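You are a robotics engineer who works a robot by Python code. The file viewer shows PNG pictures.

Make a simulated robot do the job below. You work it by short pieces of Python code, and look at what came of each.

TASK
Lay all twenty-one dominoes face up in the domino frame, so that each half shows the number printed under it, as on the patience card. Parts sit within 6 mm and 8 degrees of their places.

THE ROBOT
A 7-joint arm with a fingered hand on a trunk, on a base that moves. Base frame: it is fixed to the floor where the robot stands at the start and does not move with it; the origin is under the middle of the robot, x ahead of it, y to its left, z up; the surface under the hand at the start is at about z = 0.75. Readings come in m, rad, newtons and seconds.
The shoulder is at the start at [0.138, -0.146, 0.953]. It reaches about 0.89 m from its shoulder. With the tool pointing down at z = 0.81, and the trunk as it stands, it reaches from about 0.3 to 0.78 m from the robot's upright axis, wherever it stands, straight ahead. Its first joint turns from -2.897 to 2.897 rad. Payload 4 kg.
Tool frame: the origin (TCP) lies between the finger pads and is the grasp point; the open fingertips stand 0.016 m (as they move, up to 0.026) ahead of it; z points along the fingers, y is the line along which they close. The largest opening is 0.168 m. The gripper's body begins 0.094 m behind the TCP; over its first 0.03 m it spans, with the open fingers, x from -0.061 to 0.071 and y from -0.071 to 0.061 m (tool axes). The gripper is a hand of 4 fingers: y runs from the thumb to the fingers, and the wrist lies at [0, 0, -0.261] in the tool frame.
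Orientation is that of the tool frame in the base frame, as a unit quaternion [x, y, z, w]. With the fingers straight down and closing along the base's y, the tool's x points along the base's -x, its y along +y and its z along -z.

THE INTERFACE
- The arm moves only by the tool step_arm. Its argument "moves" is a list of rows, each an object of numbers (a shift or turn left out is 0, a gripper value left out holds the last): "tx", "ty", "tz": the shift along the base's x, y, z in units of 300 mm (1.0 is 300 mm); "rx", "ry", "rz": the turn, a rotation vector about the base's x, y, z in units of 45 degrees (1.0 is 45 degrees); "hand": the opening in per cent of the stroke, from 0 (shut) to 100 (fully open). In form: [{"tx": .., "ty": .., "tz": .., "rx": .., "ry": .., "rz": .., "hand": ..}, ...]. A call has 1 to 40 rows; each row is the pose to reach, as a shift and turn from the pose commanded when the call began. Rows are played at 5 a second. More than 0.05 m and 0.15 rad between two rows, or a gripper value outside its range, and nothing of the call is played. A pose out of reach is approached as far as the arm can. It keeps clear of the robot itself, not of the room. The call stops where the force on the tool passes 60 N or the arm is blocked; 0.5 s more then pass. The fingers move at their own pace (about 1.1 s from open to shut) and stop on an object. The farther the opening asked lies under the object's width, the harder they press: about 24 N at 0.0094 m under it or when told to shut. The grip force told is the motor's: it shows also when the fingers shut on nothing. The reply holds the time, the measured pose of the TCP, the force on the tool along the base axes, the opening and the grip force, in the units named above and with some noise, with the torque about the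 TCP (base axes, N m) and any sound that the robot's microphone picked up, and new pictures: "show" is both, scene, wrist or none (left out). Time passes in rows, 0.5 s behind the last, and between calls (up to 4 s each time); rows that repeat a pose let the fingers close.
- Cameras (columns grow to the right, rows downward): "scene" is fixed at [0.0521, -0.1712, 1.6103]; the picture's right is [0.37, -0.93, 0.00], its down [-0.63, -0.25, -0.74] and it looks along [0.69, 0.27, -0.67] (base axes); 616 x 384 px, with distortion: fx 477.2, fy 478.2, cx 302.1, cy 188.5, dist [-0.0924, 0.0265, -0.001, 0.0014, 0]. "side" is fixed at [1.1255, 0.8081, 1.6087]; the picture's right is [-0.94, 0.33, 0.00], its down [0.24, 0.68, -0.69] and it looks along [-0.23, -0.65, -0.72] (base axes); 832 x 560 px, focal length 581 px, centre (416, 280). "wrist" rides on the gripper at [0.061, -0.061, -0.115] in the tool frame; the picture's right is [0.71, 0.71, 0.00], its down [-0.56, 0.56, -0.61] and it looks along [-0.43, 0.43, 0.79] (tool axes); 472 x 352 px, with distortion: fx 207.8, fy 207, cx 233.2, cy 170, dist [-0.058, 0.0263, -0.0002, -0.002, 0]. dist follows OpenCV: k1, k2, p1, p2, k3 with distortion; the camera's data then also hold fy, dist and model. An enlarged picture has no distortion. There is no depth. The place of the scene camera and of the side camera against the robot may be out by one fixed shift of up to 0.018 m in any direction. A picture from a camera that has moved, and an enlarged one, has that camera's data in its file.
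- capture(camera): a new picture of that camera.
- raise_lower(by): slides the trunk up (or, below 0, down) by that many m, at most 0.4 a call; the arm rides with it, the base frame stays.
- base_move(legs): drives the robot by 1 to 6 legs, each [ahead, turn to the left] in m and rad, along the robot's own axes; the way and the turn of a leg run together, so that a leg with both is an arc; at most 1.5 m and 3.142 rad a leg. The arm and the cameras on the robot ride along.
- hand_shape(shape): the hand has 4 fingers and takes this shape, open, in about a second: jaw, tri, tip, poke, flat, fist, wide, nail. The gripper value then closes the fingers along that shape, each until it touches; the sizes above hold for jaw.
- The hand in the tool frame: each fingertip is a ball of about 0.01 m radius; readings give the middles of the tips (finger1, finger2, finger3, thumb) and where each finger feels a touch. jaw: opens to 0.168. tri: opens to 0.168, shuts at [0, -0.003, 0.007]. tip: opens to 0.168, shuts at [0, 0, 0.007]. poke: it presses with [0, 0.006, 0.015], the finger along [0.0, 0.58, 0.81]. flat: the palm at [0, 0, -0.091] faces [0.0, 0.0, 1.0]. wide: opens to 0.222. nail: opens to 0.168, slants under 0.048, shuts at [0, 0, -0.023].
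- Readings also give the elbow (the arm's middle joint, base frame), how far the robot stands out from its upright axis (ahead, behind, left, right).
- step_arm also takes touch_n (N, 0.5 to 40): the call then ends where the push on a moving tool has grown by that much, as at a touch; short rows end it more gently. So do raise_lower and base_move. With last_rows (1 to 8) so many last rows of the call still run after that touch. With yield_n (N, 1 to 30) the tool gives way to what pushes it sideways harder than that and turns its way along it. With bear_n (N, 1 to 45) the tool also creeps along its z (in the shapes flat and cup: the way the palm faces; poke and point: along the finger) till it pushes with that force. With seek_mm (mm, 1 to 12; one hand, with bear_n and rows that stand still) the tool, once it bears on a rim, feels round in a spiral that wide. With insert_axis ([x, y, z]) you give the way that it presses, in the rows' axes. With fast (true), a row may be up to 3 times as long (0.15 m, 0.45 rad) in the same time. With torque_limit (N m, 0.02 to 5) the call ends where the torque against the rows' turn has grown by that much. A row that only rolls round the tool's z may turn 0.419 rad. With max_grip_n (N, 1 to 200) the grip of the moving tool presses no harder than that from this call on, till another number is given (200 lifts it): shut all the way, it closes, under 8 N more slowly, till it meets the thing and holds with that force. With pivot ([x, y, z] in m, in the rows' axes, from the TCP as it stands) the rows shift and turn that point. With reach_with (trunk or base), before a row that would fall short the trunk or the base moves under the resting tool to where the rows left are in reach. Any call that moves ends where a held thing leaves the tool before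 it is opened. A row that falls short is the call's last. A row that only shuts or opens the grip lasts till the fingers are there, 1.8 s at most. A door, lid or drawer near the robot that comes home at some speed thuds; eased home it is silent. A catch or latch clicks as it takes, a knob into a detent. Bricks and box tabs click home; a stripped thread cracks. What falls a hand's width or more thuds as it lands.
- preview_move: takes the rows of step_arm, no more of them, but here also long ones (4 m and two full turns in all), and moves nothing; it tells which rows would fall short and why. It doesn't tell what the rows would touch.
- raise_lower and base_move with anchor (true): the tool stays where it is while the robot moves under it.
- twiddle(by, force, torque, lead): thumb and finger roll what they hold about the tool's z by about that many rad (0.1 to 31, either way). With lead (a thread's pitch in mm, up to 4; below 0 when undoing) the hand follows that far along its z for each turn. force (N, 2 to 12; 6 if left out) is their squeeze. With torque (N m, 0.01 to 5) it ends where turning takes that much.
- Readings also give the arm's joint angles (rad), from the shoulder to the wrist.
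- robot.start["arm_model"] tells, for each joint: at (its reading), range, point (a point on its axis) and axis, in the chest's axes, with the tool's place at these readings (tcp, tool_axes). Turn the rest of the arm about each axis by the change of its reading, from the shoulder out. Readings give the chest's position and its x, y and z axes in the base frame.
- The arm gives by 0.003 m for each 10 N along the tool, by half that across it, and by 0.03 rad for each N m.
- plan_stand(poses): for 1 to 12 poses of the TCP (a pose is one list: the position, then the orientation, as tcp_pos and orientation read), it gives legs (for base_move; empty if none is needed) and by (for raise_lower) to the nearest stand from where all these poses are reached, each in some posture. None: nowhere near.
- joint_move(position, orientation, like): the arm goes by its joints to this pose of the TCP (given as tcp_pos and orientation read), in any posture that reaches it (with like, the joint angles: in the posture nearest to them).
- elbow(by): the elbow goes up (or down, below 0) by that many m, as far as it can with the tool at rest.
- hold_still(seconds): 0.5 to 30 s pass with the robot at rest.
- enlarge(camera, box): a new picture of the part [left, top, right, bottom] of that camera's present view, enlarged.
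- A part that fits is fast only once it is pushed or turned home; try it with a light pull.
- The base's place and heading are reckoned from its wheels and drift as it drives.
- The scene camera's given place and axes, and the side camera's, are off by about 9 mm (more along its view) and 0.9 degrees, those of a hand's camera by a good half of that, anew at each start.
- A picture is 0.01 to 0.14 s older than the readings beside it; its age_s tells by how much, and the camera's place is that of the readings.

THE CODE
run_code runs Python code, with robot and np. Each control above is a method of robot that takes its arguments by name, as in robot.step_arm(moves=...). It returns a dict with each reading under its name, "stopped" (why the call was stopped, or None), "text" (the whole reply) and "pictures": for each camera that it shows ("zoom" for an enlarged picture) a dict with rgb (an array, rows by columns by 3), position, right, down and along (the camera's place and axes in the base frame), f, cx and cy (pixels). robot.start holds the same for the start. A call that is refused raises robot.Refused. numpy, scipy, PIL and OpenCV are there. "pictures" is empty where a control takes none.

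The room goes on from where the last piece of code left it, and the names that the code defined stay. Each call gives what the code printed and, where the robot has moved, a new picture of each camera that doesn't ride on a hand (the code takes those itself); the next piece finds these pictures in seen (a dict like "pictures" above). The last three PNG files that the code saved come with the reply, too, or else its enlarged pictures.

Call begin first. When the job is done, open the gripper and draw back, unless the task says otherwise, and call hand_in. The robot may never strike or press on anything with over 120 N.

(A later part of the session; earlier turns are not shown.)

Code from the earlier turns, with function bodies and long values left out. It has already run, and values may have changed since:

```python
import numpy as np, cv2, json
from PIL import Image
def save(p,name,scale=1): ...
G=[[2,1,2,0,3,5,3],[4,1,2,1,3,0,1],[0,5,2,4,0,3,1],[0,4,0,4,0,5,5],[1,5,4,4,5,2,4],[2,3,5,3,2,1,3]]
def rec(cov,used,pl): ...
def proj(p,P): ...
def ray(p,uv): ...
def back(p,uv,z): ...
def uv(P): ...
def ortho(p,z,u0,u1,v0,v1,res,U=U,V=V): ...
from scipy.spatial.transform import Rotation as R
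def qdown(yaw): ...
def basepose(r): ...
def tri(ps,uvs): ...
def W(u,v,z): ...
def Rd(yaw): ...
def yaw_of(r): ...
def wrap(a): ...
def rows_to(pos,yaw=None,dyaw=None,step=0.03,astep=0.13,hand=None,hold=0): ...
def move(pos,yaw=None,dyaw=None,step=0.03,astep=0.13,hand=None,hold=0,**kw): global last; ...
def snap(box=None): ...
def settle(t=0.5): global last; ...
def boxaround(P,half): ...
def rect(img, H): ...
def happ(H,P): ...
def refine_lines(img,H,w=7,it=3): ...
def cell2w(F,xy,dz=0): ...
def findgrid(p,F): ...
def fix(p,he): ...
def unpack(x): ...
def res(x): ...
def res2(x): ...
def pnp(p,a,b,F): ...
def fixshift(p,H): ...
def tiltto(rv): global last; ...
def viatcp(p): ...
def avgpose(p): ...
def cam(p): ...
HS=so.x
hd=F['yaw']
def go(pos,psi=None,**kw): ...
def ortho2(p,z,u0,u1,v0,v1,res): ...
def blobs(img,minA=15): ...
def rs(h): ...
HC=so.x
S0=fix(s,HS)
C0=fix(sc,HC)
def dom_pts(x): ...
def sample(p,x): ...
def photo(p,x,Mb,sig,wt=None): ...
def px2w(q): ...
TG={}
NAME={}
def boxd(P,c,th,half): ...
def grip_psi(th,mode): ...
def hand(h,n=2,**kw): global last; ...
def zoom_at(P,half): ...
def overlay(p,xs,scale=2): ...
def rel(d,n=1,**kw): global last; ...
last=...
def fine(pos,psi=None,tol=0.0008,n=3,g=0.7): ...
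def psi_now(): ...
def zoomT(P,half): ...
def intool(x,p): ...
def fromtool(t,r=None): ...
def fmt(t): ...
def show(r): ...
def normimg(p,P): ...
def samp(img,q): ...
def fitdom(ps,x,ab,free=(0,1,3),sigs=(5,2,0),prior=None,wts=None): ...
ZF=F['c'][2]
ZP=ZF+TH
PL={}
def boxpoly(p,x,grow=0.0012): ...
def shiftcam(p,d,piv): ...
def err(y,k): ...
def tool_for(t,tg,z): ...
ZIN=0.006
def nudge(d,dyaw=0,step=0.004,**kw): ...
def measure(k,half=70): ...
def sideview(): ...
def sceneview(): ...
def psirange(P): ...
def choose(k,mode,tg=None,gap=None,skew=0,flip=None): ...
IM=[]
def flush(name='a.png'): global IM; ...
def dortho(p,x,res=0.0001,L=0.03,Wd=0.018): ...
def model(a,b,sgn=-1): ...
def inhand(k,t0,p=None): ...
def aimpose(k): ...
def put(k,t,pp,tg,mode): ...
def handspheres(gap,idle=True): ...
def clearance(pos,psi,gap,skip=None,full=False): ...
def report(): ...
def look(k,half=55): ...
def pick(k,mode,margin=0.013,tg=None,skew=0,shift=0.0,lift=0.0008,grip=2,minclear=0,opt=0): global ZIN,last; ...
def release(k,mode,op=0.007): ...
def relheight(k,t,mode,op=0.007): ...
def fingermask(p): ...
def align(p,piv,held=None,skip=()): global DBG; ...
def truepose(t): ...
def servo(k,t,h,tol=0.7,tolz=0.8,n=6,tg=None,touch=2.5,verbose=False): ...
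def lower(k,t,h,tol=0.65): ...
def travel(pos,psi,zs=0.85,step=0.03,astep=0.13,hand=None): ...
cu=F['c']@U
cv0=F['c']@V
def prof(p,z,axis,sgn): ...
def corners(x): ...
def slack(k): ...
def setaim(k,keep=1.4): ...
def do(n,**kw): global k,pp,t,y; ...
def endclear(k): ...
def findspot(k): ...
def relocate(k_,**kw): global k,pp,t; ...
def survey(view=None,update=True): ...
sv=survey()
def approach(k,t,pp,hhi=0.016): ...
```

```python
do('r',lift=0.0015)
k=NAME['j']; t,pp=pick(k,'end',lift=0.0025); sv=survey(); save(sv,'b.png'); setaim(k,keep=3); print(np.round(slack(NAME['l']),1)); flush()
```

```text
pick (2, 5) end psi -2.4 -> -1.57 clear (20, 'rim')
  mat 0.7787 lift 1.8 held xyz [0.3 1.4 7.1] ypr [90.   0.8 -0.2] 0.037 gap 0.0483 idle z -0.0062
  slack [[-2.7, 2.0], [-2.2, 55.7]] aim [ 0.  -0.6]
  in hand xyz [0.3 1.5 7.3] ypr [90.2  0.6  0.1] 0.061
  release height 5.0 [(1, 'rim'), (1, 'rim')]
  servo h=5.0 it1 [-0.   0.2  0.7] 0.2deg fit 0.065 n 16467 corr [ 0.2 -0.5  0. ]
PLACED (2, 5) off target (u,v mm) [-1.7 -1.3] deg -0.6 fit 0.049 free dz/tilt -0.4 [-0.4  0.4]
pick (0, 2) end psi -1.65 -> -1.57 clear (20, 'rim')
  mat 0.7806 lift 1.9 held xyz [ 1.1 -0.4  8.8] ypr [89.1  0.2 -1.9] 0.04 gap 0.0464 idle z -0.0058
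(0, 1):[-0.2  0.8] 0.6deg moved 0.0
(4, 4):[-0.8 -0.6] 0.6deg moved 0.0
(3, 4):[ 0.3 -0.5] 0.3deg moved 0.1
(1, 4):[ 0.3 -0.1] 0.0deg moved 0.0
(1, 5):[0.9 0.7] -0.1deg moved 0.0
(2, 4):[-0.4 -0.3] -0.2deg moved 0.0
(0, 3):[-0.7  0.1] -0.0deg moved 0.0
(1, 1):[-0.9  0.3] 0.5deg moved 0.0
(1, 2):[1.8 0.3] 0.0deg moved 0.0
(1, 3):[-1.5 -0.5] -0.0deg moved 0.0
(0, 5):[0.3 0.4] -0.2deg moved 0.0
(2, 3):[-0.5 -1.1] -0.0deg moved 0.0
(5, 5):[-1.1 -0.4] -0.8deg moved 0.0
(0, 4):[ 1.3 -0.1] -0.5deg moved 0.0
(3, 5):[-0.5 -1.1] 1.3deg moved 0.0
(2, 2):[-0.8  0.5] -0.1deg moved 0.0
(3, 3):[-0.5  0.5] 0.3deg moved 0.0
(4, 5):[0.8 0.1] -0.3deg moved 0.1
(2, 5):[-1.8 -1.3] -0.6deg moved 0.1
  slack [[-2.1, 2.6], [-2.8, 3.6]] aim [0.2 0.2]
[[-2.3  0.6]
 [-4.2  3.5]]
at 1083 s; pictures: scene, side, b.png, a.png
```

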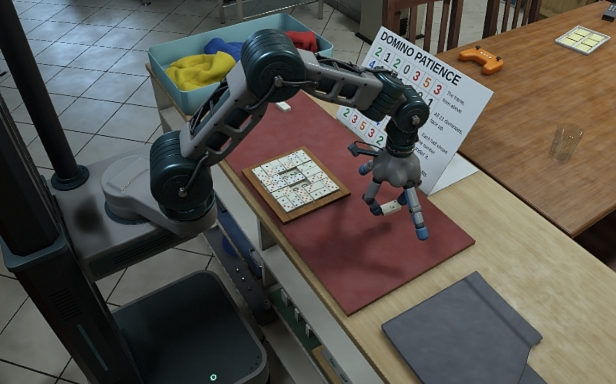

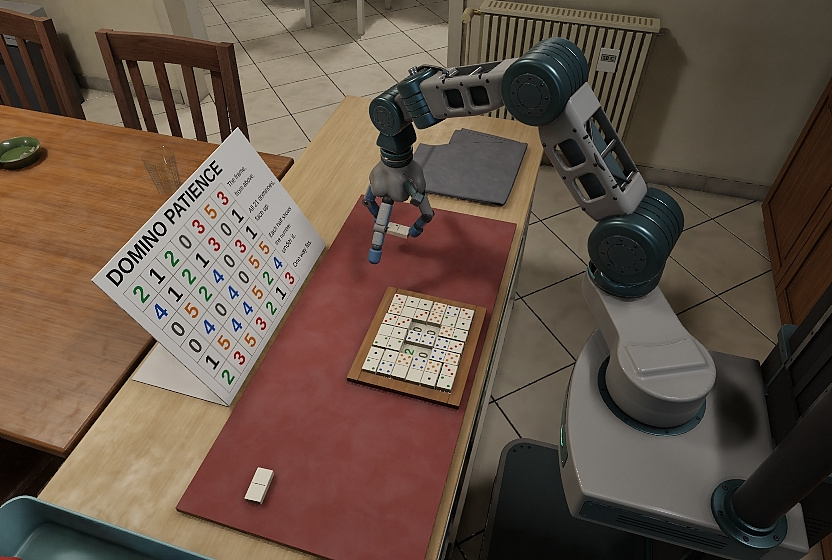

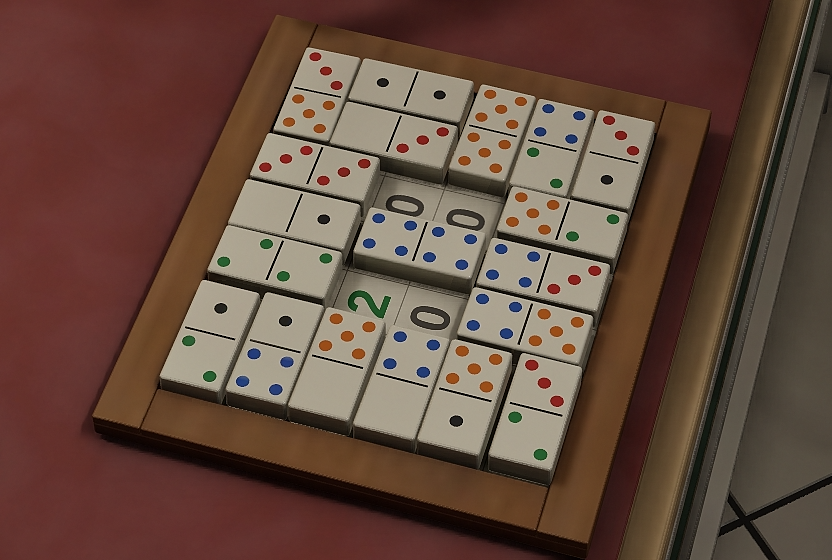

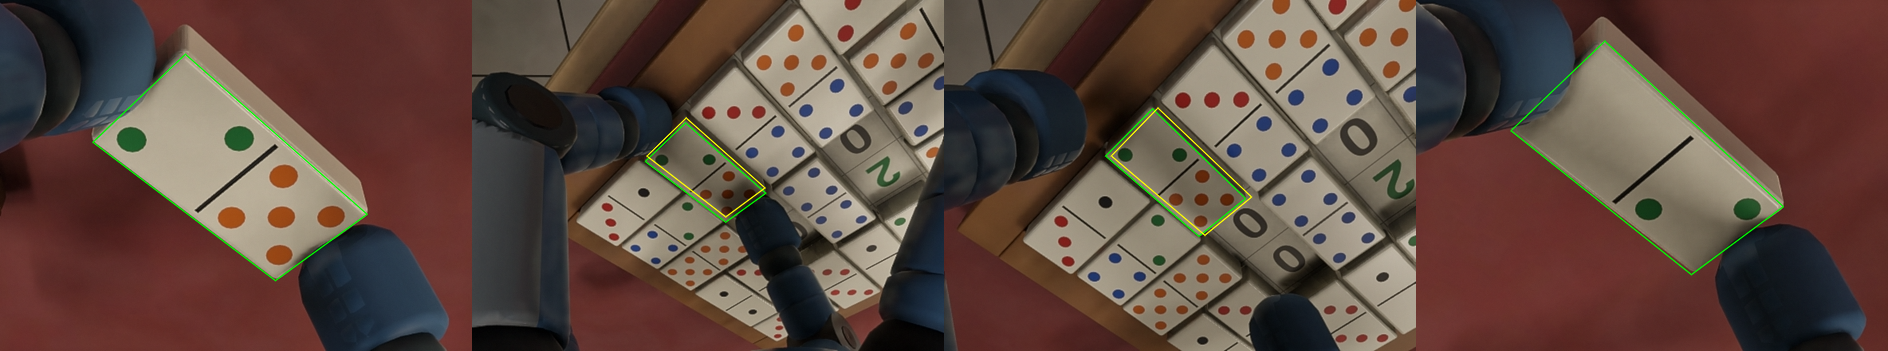

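```python
t=approach(k,t,pp); h=relheight(k,t,'end')-0.0005; y=lower(k,t,h,tol=0.5); print(last.get('touch')); release(k,'end'); flush()
```

```text
in hand xyz [ 1.6 -0.6  8.7] ypr [86.2  4.4 -7.3] 0.092
Traceback (most recent call last):
  File "code64", line 2, in <module>
    t=approach(k,t,pp); h=relheight(k,t,'end')-0.0005; y=lower(k,t,h,tol=0.5); print(last.get('touch')); release(k,'end'); flush()
  File "code61", line 6, in approach
    assert e<0.12 and np.abs(t2[4:]).max()<0.12 and np.abs(t2[:3]-t[:3]).max()<0.002
           ^^^^^^^^^^^^^^^^^^^^^^^^^^^^^^^^^^^^^^^^^^^^^^^^^^^^^^^^^^^^^^^^^^^^^^^^^
AssertionError
at 1090 s; pictures: scene, side, 1482_zoom.png
```

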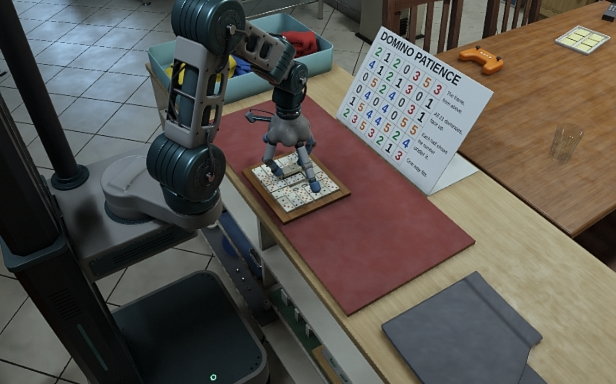

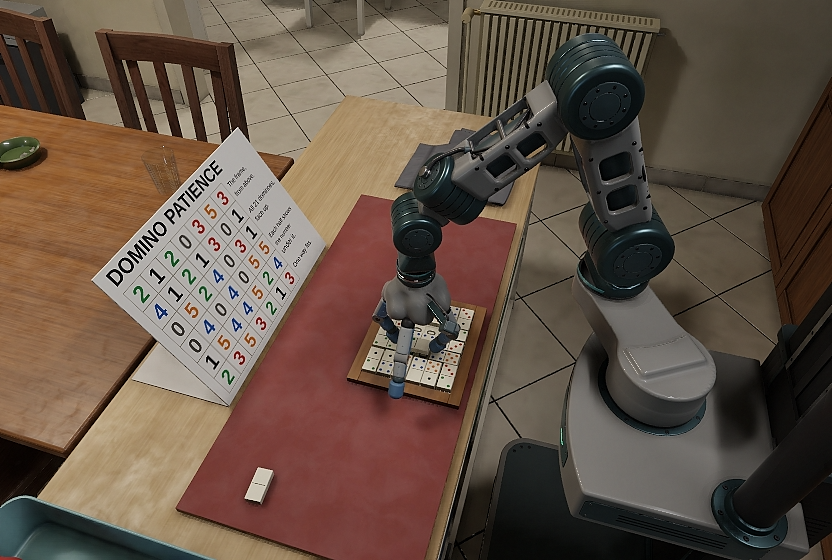

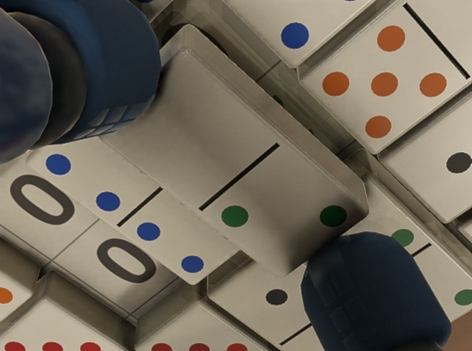

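```python
t2,e,p=inhand(k,t); print(fmt(t2),e)
t3=t.copy(); t3[4:]=0; x3,e=fitdom(p,fromtool(t3),k); print(fmt(intool(x3,p)),e)
n_,bg=normimg(p,x3[:3])
Image.fromarray(np.hstack([overlay(p,[(fromtool(t2),(255,0,0)),(x3,(0,255,0))],2),cv2.resize((n_*255).astype(np.uint8),None,fx=2,fy=2)])).save('a.png')
save(robot.enlarge(camera='scene',box=[255,145,325,195])['pictures']['zoom'],'b.png',2)
print(last['fingertips'],last.get('touch'))
```

```text
xyz [ 1.7 -0.7  8.6] ypr [86.3  4.3 -7.1] 0.09202713392471445
xyz [ 1.  -0.6  8.8] ypr [90.1 -0.  -0. ] 0.08853817271998761
[[0.1159, 0.0005, -0.0058], [0.0003, 0.0331, 0.006], [-0.1199, -0.0005, -0.0088], [-0.0002, -0.0322, 0.0072]] [None, [-0.0007, 0.0251, 0.009], None, [-0.0004, -0.0239, 0.0105]]
at 1090 s; pictures: a.png, b.png
```

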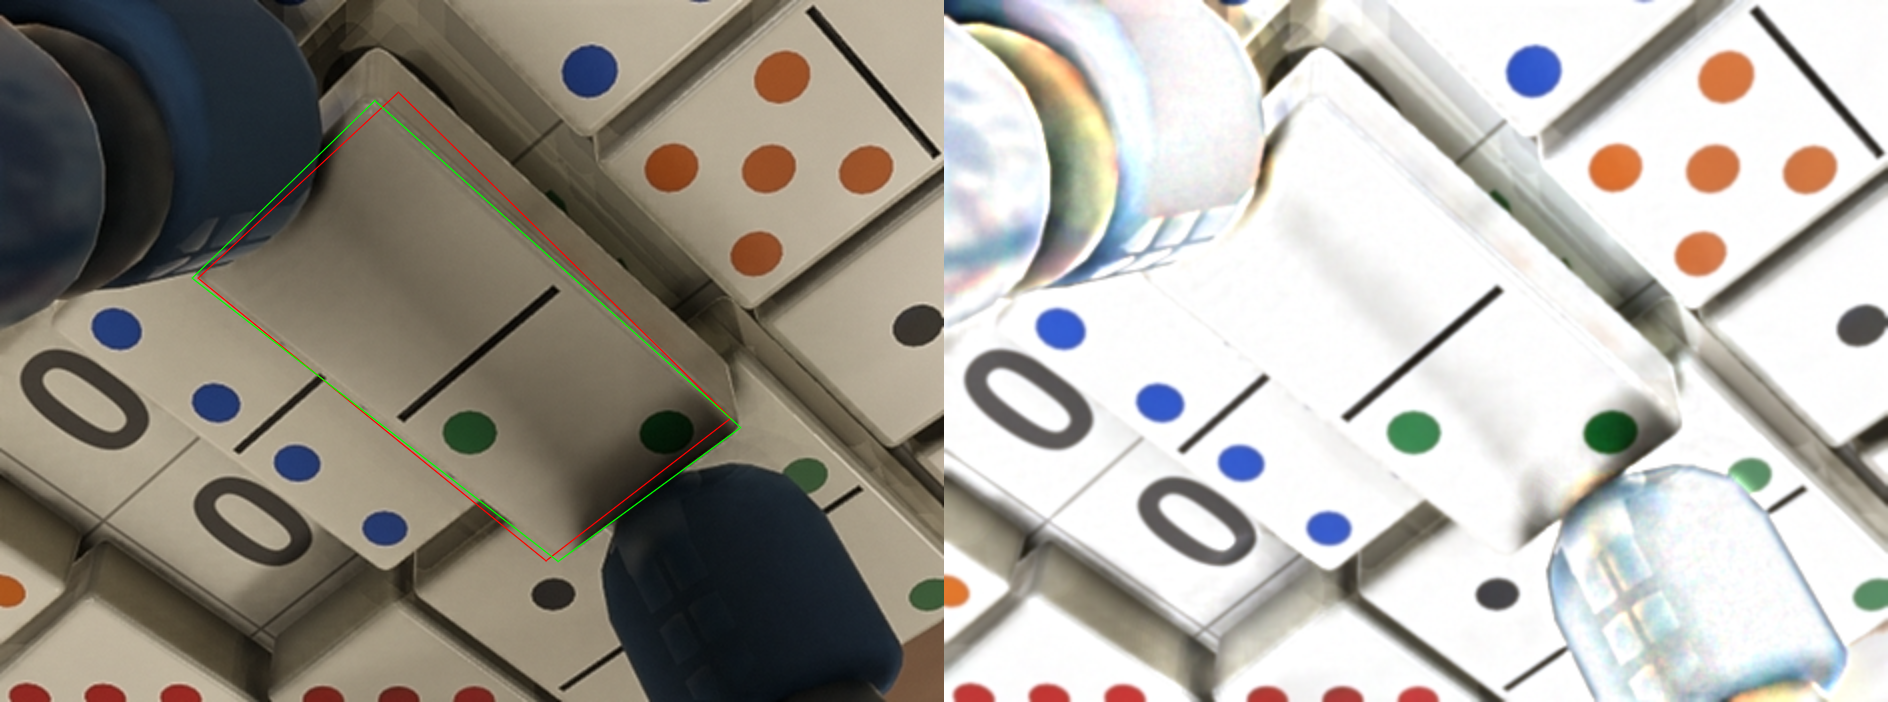

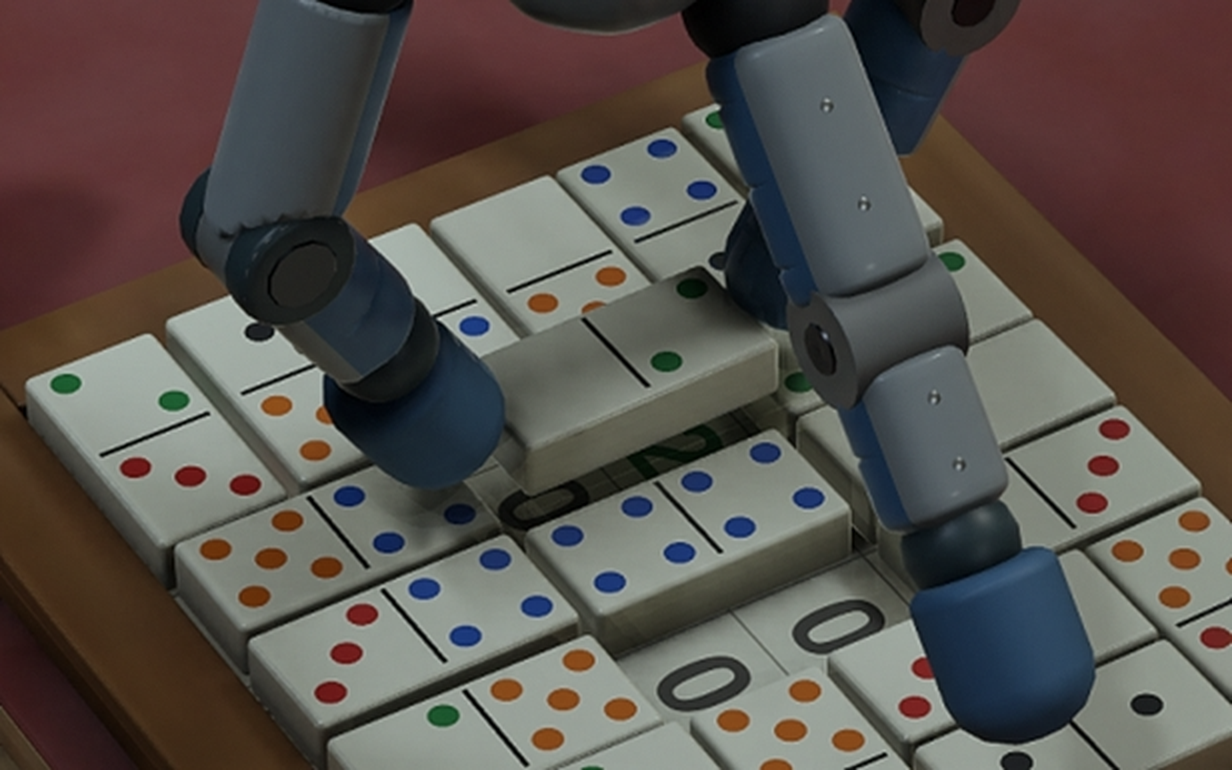

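```python
def inhand(k,t0,p=None):
    t0=np.array(t0); t0[2]=ZIN; t0[4:]=0
    if p is None: p=zoomT(fromtool(t0)[:3],45)
    x,e=fitdom(p,fromtool(t0),k); return intool(x,p),e,p
def stereo(k,t):
    global ZIN
    y,d,e,n,q=truepose(t); c=proj(C0,y[:3])
    cz=fix(robot.enlarge(camera='scene',box=[int(c[0]-40),int(c[1]-25),int(c[0]+40),int(c[1]+25)])['pictures']['zoom'],HC)
    ys,e=fitdom([q,cz],y,k,free=(0,1,2,3),sigs=(2,0)); dd=ys-y; print('  stereo - wrist (u,v,z)',np.round(uv(dd[:3]*1000)[0],1),round(np.degrees(dd[3]),1),round(e,3))
    IM.append(overlay(cz,[(ys,(0,255,0))],1)); return dd
t,e,p=inhand(k,t); print(fmt(t))
dd=stereo(k,t); assert np.abs(dd[:3]).max()<0.0015
ZIN-=dd[2]; t,e,p=inhand(k,t); print(fmt(t))
servo(k,t,0.016,tol=0.7,tolz=2,n=5,tg=aimpose(k))
h=relheight(k,t,'end')-0.0005; y=lower(k,t,h,tol=0.5); print(last.get('touch')); release(k,'end'); flush()
```

```text
xyz [ 1.4 -0.9  8.2] ypr [90.1 -0.  -0. ]
  stereo - wrist (u,v,z) [-1.3  1.1 -2.6] 0.2 0.09
Traceback (most recent call last):
  File "code66", line 13, in <module>
    dd=stereo(k,t); assert np.abs(dd[:3]).max()<0.0015
                           ^^^^^^^^^^^^^^^^^^^^^^^^^^^
AssertionError
at 1090 s; pictures: 1486_zoom.png, 1487_zoom.png, 1488_zoom.png
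```

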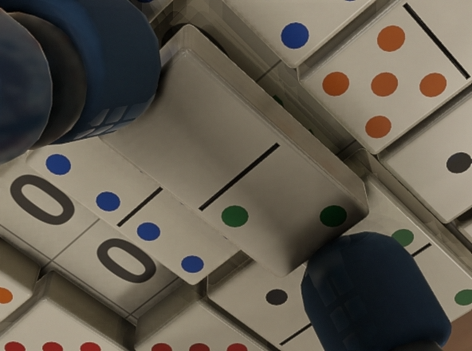

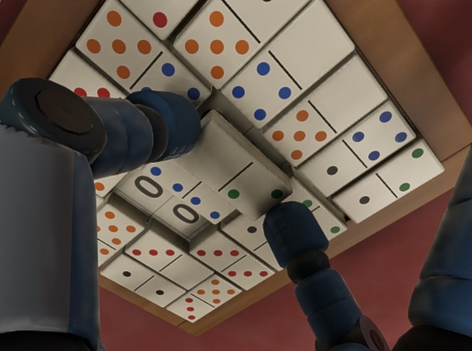

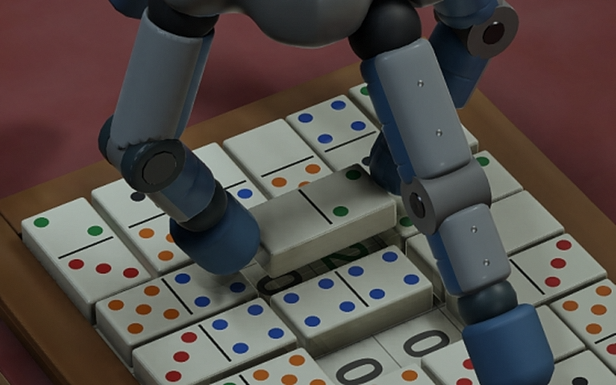

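```python
ZIN-=dd[2]; t,e,p=inhand(k,t); print(fmt(t),e)
IM=[]; dd=stereo(k,t); settle(); print(last['touch'])
Image.fromarray(np.hstack([cv2.resize(IM[-1],(1123,702)),overlay(p,[(fromtool(t),(0,255,0))],2)])).save('a.png'); IM=[]
```

```text
xyz [ 0.1  0.4 10.8] ypr [90.2 -0.  -0. ] 0.08602386550067453
  stereo - wrist (u,v,z) [-0.1 -0.1 -0. ] 0.1 0.091
[None, [0.0003, 0.0247, 0.0093], None, [-0.0011, -0.0256, 0.0099]]
at 1090 s; pictures: scene, side
```

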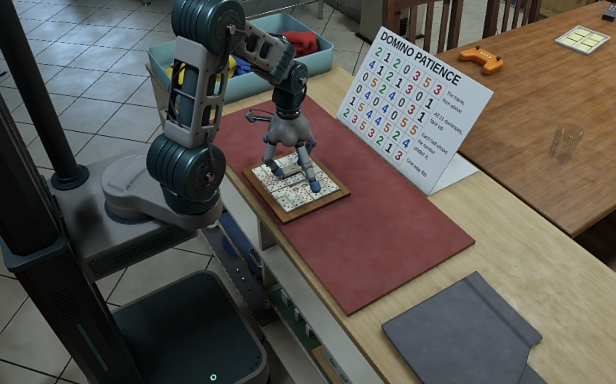

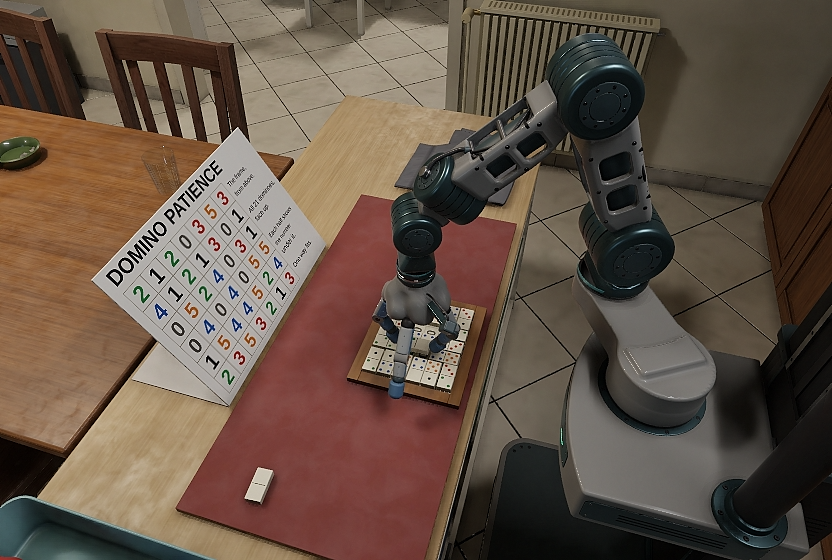

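```python
servo(k,t,0.016,tol=0.7,tolz=1.5,n=5,tg=aimpose(k))
h=relheight(k,t,'end')-0.0003; y=lower(k,t,h,tol=0.55); print(last.get('touch')); release(k,'end'); flush('c.png')
```

```text
release height 8.6 [(1, (2, 2)), (1, (2, 2))]
  servo h=8.3 it4 [ 0.4 -0.1 -0. ] 0.0deg fit 0.061 n 17336 corr [-0.3 -0.1  1.2]
[None, [0.0, 0.0251, 0.0086], None, [-0.0002, -0.028, 0.013]]
PLACED (0, 2) off target (u,v mm) [-0.1  0.3] deg 0.1 fit 0.033 free dz/tilt -1.4 [-0.7  0.5]
at 1101 s; pictures: scene, side, c.png
```

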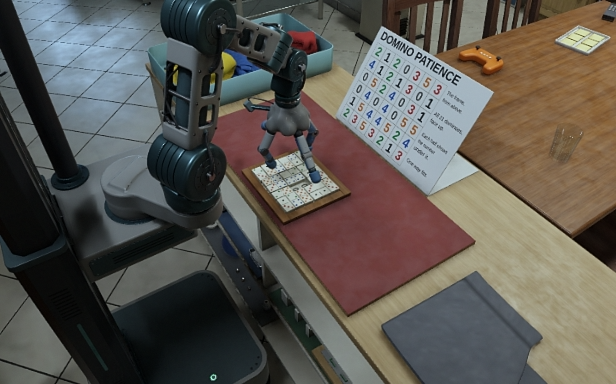

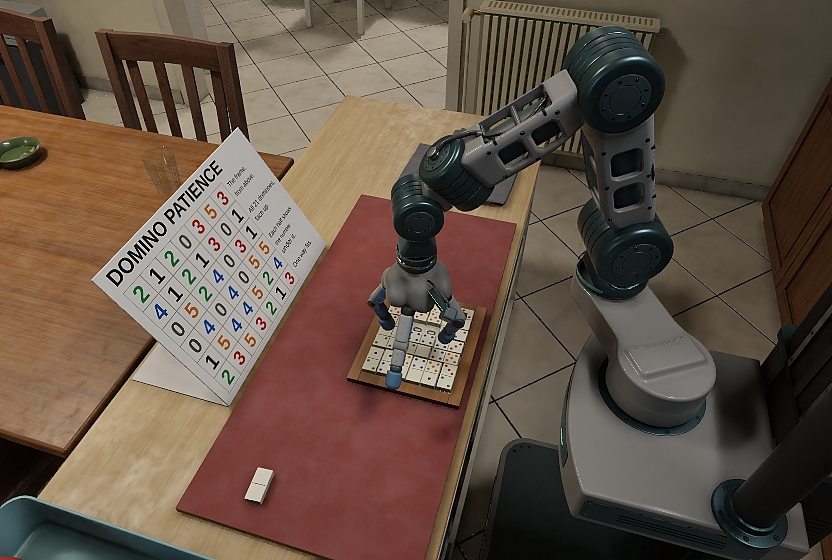

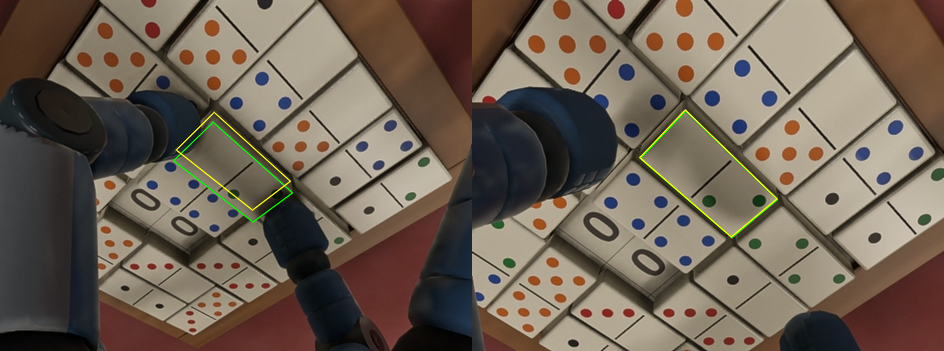

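```python
k=NAME['l']; t,pp=pick(k,'end',lift=0.0022); cv_=survey(sceneview(),update=False); setaim(k,keep=4)
t=approach(k,t,pp,hhi=0.018); dd=stereo(k,t); print(last['touch'],last['fingertips']); flush('d.png')
```

```text
pick (0, 0) end psi 0.07 -> -1.57 clear (45, 'tub')
  mat 0.7795 lift 1.3 held xyz [0.6 0.1 7.6] ypr [-89.8   0.    0. ] 0.018 gap 0.0475 idle z -0.0069
(0, 1):[-0.4  0.7] 0.2deg moved 0.2
(4, 4):[-0.8 -0.6] 0.6deg moved 0.1
(3, 4):[ 0.2 -0.5] 0.3deg moved 0.1
(1, 4):[ 0.2 -0.1] 0.1deg moved 0.1
(1, 5):[0.8 0.7] -0.2deg moved 0.1
(2, 4):[-0.5 -0.3] -0.2deg moved 0.1
(0, 3):[-0.8  0.1] -0.2deg moved 0.1
(1, 1):[-1.   0.3] 0.5deg moved 0.1
(1, 2):[1.7 0.3] 0.1deg moved 0.1
(1, 3):[-1.6 -0.5] 0.0deg moved 0.1
(0, 5):[0.2 0.4] -0.2deg moved 0.1
(2, 3):[-0.6 -1. ] 0.0deg moved 0.1
(5, 5):[-1.2 -0.4] -0.8deg moved 0.1
(0, 4):[ 1.2 -0.1] -0.5deg moved 0.1
(3, 5):[-0.6 -1.1] 1.3deg moved 0.1 (unsure 0.07 0.52)
(2, 2):[-0.9  0.5] -0.2deg moved 0.1
(3, 3):[-0.6  0.4] 0.2deg moved 0.1
(4, 5):[0.6 0.5] -0.4deg moved 0.4
(2, 5):[-1.9 -1.3] -0.6deg moved 0.1
(0, 2):[-0.3  0.4] 0.4deg moved 0.2
  slack [[-2.3, 0.6], [-4.2, 3.5]] aim [-0.8 -0.4]
  in hand xyz [0.7 0.1 7.6] ypr [-89.8  -0.    0. ] 0.063
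  stereo - wrist (u,v,z) [-2.5  2.1 -4.1] -0.7 0.063
[None, [0.0006, 0.025, 0.0063], None, [0.0, -0.0248, 0.0073]] [[0.1162, 0.0004, -0.0069], [-0.0002, 0.0332, 0.0061], [-0.1166, 0.0001, -0.0068], [-0.0006, -0.0337, 0.0069]]
at 1131 s; pictures: scene, side, d.png
```

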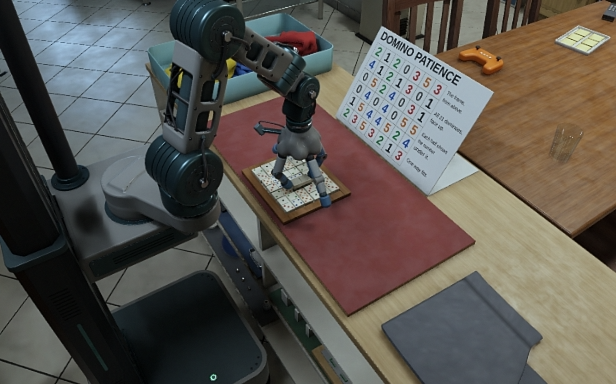

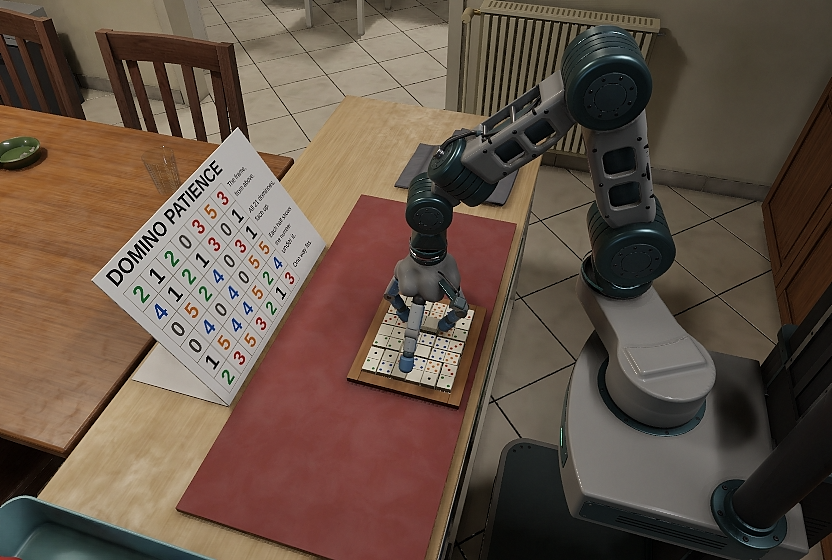

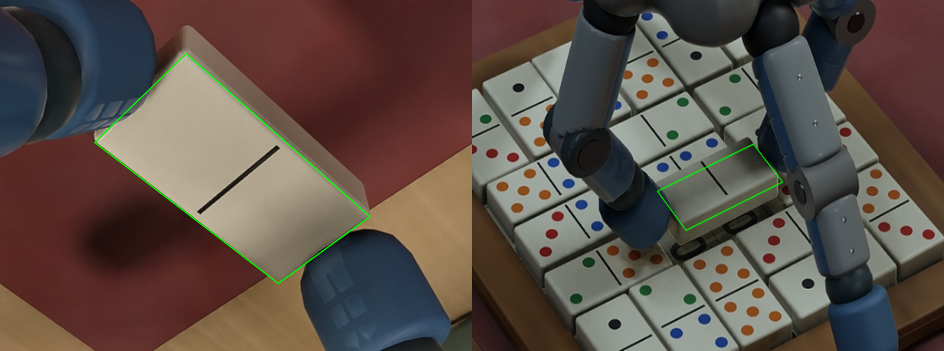

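```python
y,d,e,n,q=truepose(t); c=proj(C0,y[:3])
cz=fix(robot.enlarge(camera='scene',box=[int(c[0]-24),int(c[1]-15),int(c[0]+24),int(c[1]+15)])['pictures']['zoom'],HC)
im=overlay(cz,[(y,(0,255,0))],2); Rm=R.from_euler('z',y[3]).as_matrix()
for s_ in (1,-1):
    b=proj(cz,y[:3]+s_*0.01045*Rm[:,1]); cv2.circle(im,tuple(np.int32((b+.5)*2)),3,(255,0,0),-1)
Image.fromarray(im).save('e.png'); print(err(y,k))
```

```text
(array([  0.89323749,   0.88035536, -17.99397571]), np.float64(-0.08839713704383369))
at 1131 s; pictures: e.png
```

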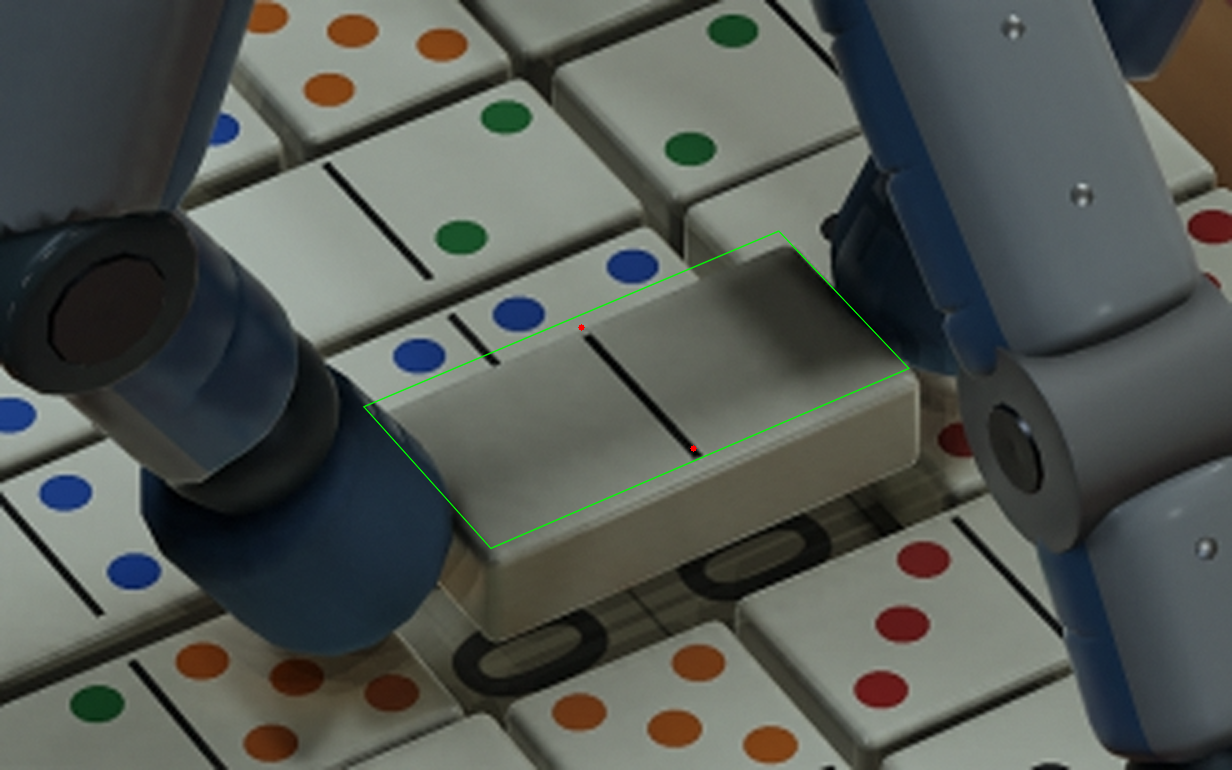

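```python
X,e=tri([q,cz],[proj(q,y[:3]),(np.array([643,396])+.5)/2-.5]); dd=X-y[:3]; print(uv(dd*1000),e)
assert np.abs(dd).max()<0.0015
ZIN-=dd[2]; t,e,p=inhand(k,t); print(fmt(t))
servo(k,t,0.0148,tol=0.5,tolz=1.0,n=6,tg=aimpose(k))
h=relheight(k,t,'end')-0.0003; y=lower(k,t,h,tol=0.45); print(last.get('touch')); release(k,'end'); flush('f.png')
```

```text
[[-0.476  0.493 -1.023]] [np.float64(2.5655791293658745e-05), np.float64(2.565579129375596e-05)]
xyz [0.2 0.6 8.6] ypr [-89.8   0.    0. ]
  servo h=14.8 it4 [-0.4  0.  -0. ] 0.0deg fit 0.050 n 15696 corr [0.7 0.  0.2]
  release height 10.8 [(1, (3, 3)), (1, (3, 3))]
  servo h=10.5 it2 [-0.3  0.3  0.2] -0.0deg fit 0.052 n 15861 corr [ 0.3 -0.2  0. ]
[None, [-0.0006, 0.0258, 0.0073], None, [-0.0004, -0.0249, 0.0069]]
PLACED (0, 0) off target (u,v mm) [ 0.3 -2.6] deg 1.5 fit 0.027 free dz/tilt -5.2 [-11.9   5.6]
Traceback (most recent call last):
  File "code71", line 6, in <module>
    h=relheight(k,t,'end')-0.0003; y=lower(k,t,h,tol=0.45); print(last.get('touch')); release(k,'end'); flush('f.png')
                                                                                      ~~~~~~~^^^^^^^^^
  File "code48", line 53, in release
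    if np.abs(ee[0][:2]).max()>2.5 or abs(ee[1])>3.5 or e>0.09 or abs(x6[2]-x[2])>0.0025 or np.abs(x6[4:]).max()>0.07: flush(); raise RuntimeError('check placement')
                                                                                                                                ^^^^^^^^^^^^^^^^^^^^^^^^^^^^^^^^^^^^^
RuntimeError: check placement
at 1143 s; pictures: scene, side, a.png
```

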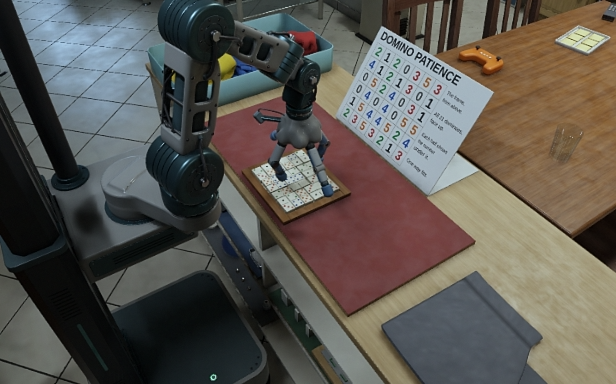

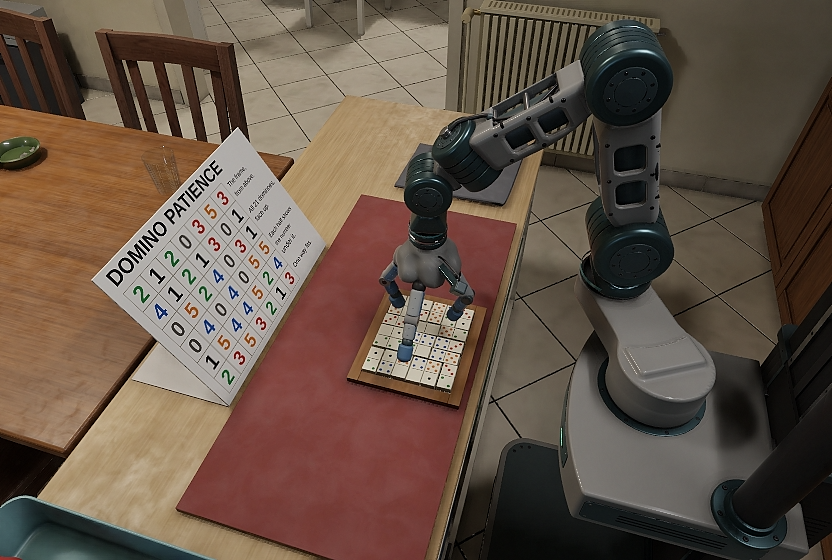

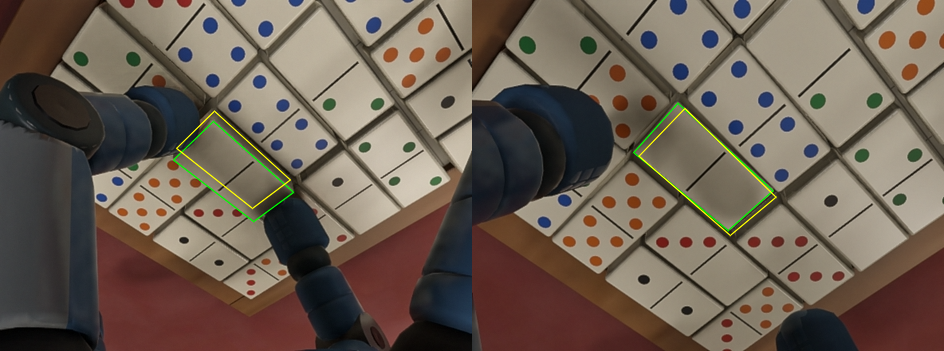

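```python
nudge([0,0,0.05],step=0.02); go(W(0.42,0.55,0.93),-1.57,hand=100); settle(1)
sv=sideview(); save(sv,'g.png',1.5)
c=proj(S0,TG[(0,0)][:3]); sz=fix(robot.enlarge(camera='side',box=[int(c[0]-36),int(c[1]-24),int(c[0]+36),int(c[1]+24)])['pictures']['zoom'],HS); save(sz,'h.png')
survey(sv)
```

```text
(0, 1):[-0.2  0.8] 0.6deg moved 0.0
(4, 4):[ 0.3 -0.8] -1.0deg moved 1.1
(3, 4):[ 0.3 -0.5] 0.3deg moved 0.0
(1, 4):[ 0.3 -0.1] 0.0deg moved 0.0
(1, 5):[0.9 0.7] -0.1deg moved 0.0
(2, 4):[-0.4 -0.3] -0.2deg moved 0.0
(0, 3):[-0.7  0.1] -0.0deg moved 0.0
(1, 1):[-0.9  0.3] 0.5deg moved 0.0
(1, 2):[1.8 0.3] 0.0deg moved 0.0
(1, 3):[-1.5 -0.5] -0.0deg moved 0.0
(0, 5):[0.3 0.4] -0.2deg moved 0.0
(2, 3):[-0.5 -1.1] -0.0deg moved 0.0
(5, 5):[-1.1 -0.4] -0.8deg moved 0.0
(0, 4):[ 1.3 -0.1] -0.5deg moved 0.0
(3, 5):[-0.5 -1.1] 1.3deg moved 0.0
(2, 2):[-0.8  0.5] -0.1deg moved 0.0
(3, 3):[-0.5  0.5] 0.3deg moved 0.0
(4, 5):[0.7 0.5] -0.4deg moved 0.3
(2, 5):[-1.8 -1.3] -0.6deg moved 0.0
(0, 2):[-0.2  0.4] 0.1deg moved 0.1
(0, 0):[ 0.5 -2.6] 1.5deg moved 0.2
at 1147 s; pictures: scene, side, g.png, h.png
```

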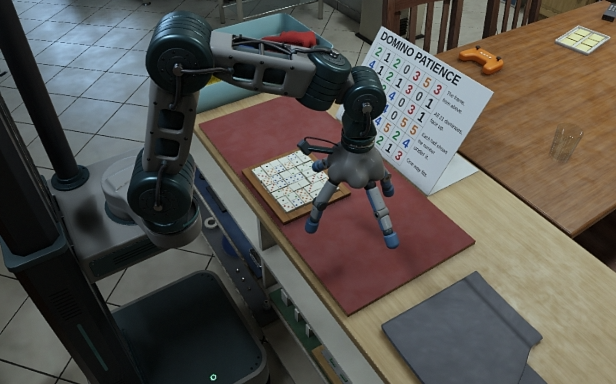

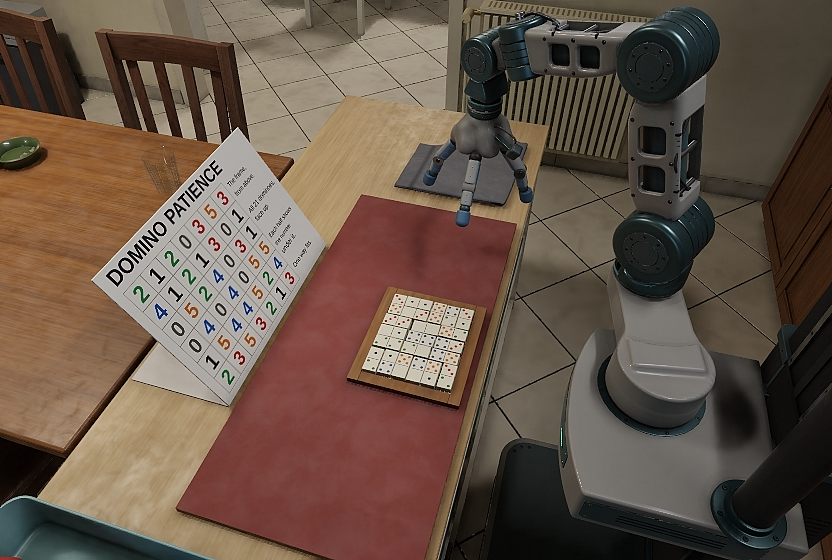

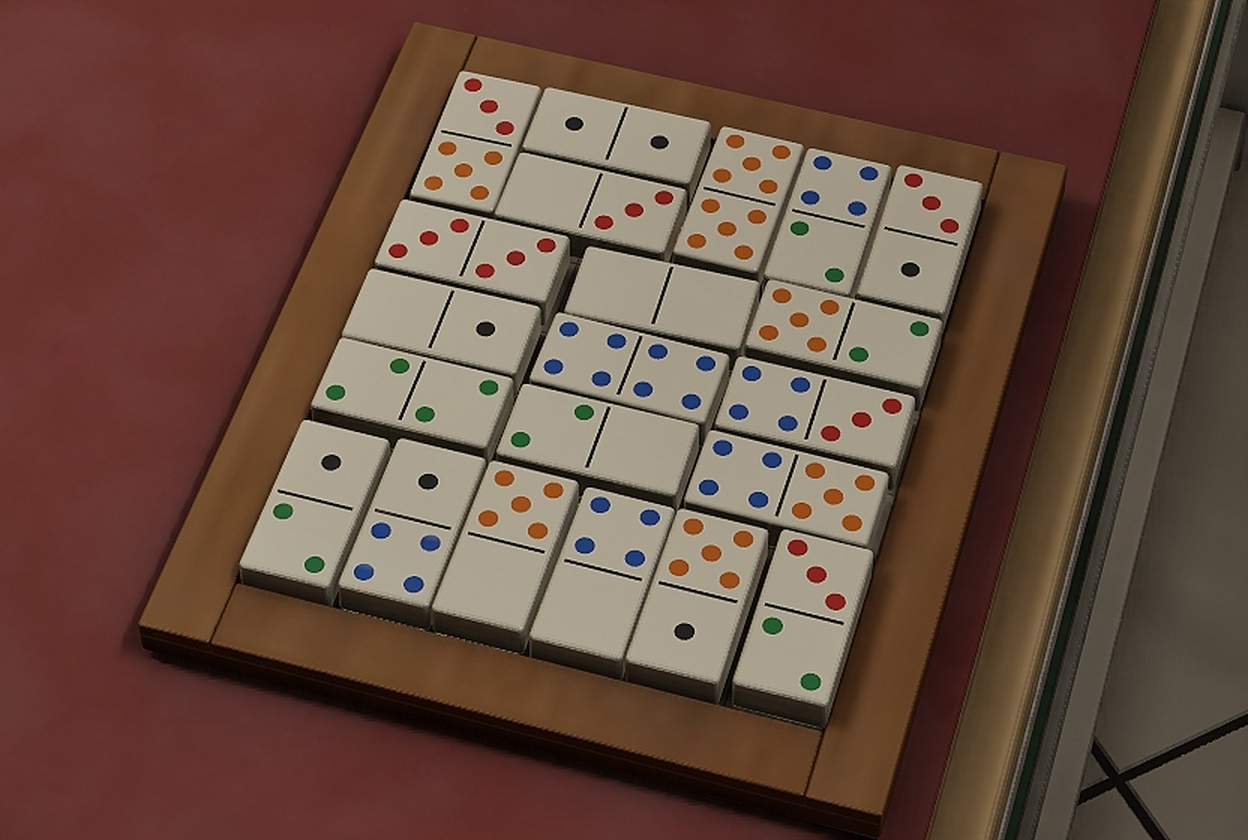

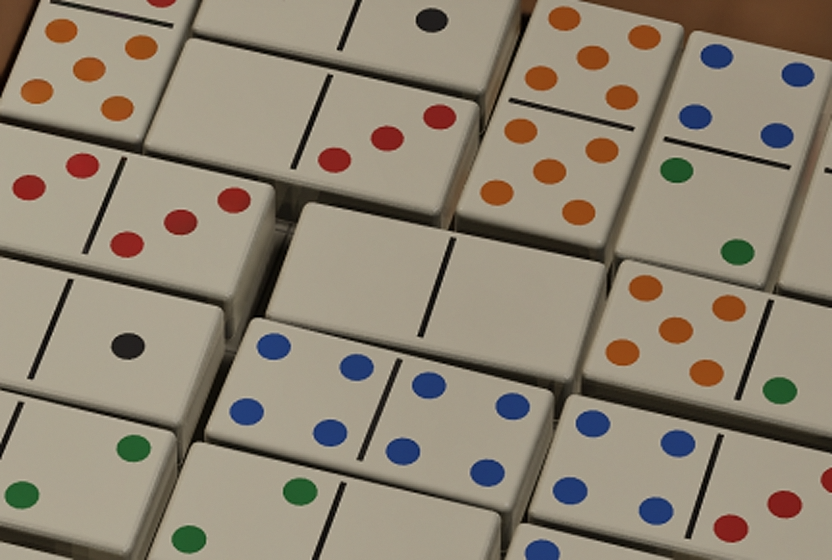

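```python
go(W(0.40,0.40,0.98),-1.57); settle(2)
sv=sideview(); cv_=sceneview()
for kk,x in PL.items():
    xs,e=fitdom([sv,cv_],x,kk,free=(0,1,2,3),sigs=(0,)); ee=err(xs,kk)
    print(kk,'off mm',round(np.hypot(*ee[0][:2]),1),'deg',round(-ee[1],1),'top dz',round(-ee[0][2],1))
o=np.hstack([ortho2(v,ZP,cu-0.12,cu+0.12,cv0-0.105,cv0+0.105,0.0003) for v in (sv,cv_)]).copy()
for r_ in range(6):
    for c_ in range(7):
        cv2.putText(o,str(G[r_][c_]),(int(400+(c_-3.5)*87.1+36),int(350+(r_-3)*87.1+22)),cv2.FONT_HERSHEY_SIMPLEX,0.6,(255,0,255),2)
Image.fromarray(o).save('i.png')
print('rim now',prof(sv,ZF+0.004,0,1)[-3:],prof(sv,ZF+0.004,1,1)[-3:],prof(sv,ZF+0.004,1,-1)[-3:])
```

```text
(0, 1) off mm 2.2 deg 0.5 top dz 3.2
(4, 4) off mm 0.7 deg -1.0 top dz -0.6
(3, 4) off mm 0.5 deg 0.3 top dz 0.0
(1, 4) off mm 0.3 deg 0.0 top dz -0.0
(1, 5) off mm 1.1 deg -0.1 top dz -0.0
(2, 4) off mm 0.7 deg -0.2 top dz -0.4
(0, 3) off mm 0.7 deg -0.0 top dz -0.0
(1, 1) off mm 2.0 deg 0.5 top dz -1.2
(1, 2) off mm 1.2 deg 0.0 top dz -2.8
(1, 3) off mm 1.9 deg -0.0 top dz -0.5
(0, 5) off mm 1.0 deg -0.2 top dz 1.0
(2, 3) off mm 1.2 deg -0.0 top dz -0.1
(5, 5) off mm 1.1 deg -0.8 top dz -0.0
(0, 4) off mm 1.3 deg -0.5 top dz -0.1
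(3, 5) off mm 1.1 deg 1.3 top dz -0.1
(2, 2) off mm 2.1 deg -0.1 top dz -1.5
(3, 3) off mm 0.7 deg 0.2 top dz -0.0
(4, 5) off mm 0.8 deg -0.4 top dz 0.0
(2, 5) off mm 2.3 deg -0.6 top dz -0.1
(0, 2) off mm 0.4 deg 0.1 top dz -0.0
(0, 0) off mm 2.7 deg 1.5 top dz 0.2
rim now [(np.float64(92.6), 7), (np.float64(112.1), 7), (np.float64(115.2), 1)] [(np.float64(80.7), 2), (np.float64(98.5), 7), (np.float64(100.6), 1)] [(np.float64(79.6), 3), (np.float64(98.8), 5), (np.float64(100.0), 2)]
at 1151 s; pictures: scene, side, i.png
```

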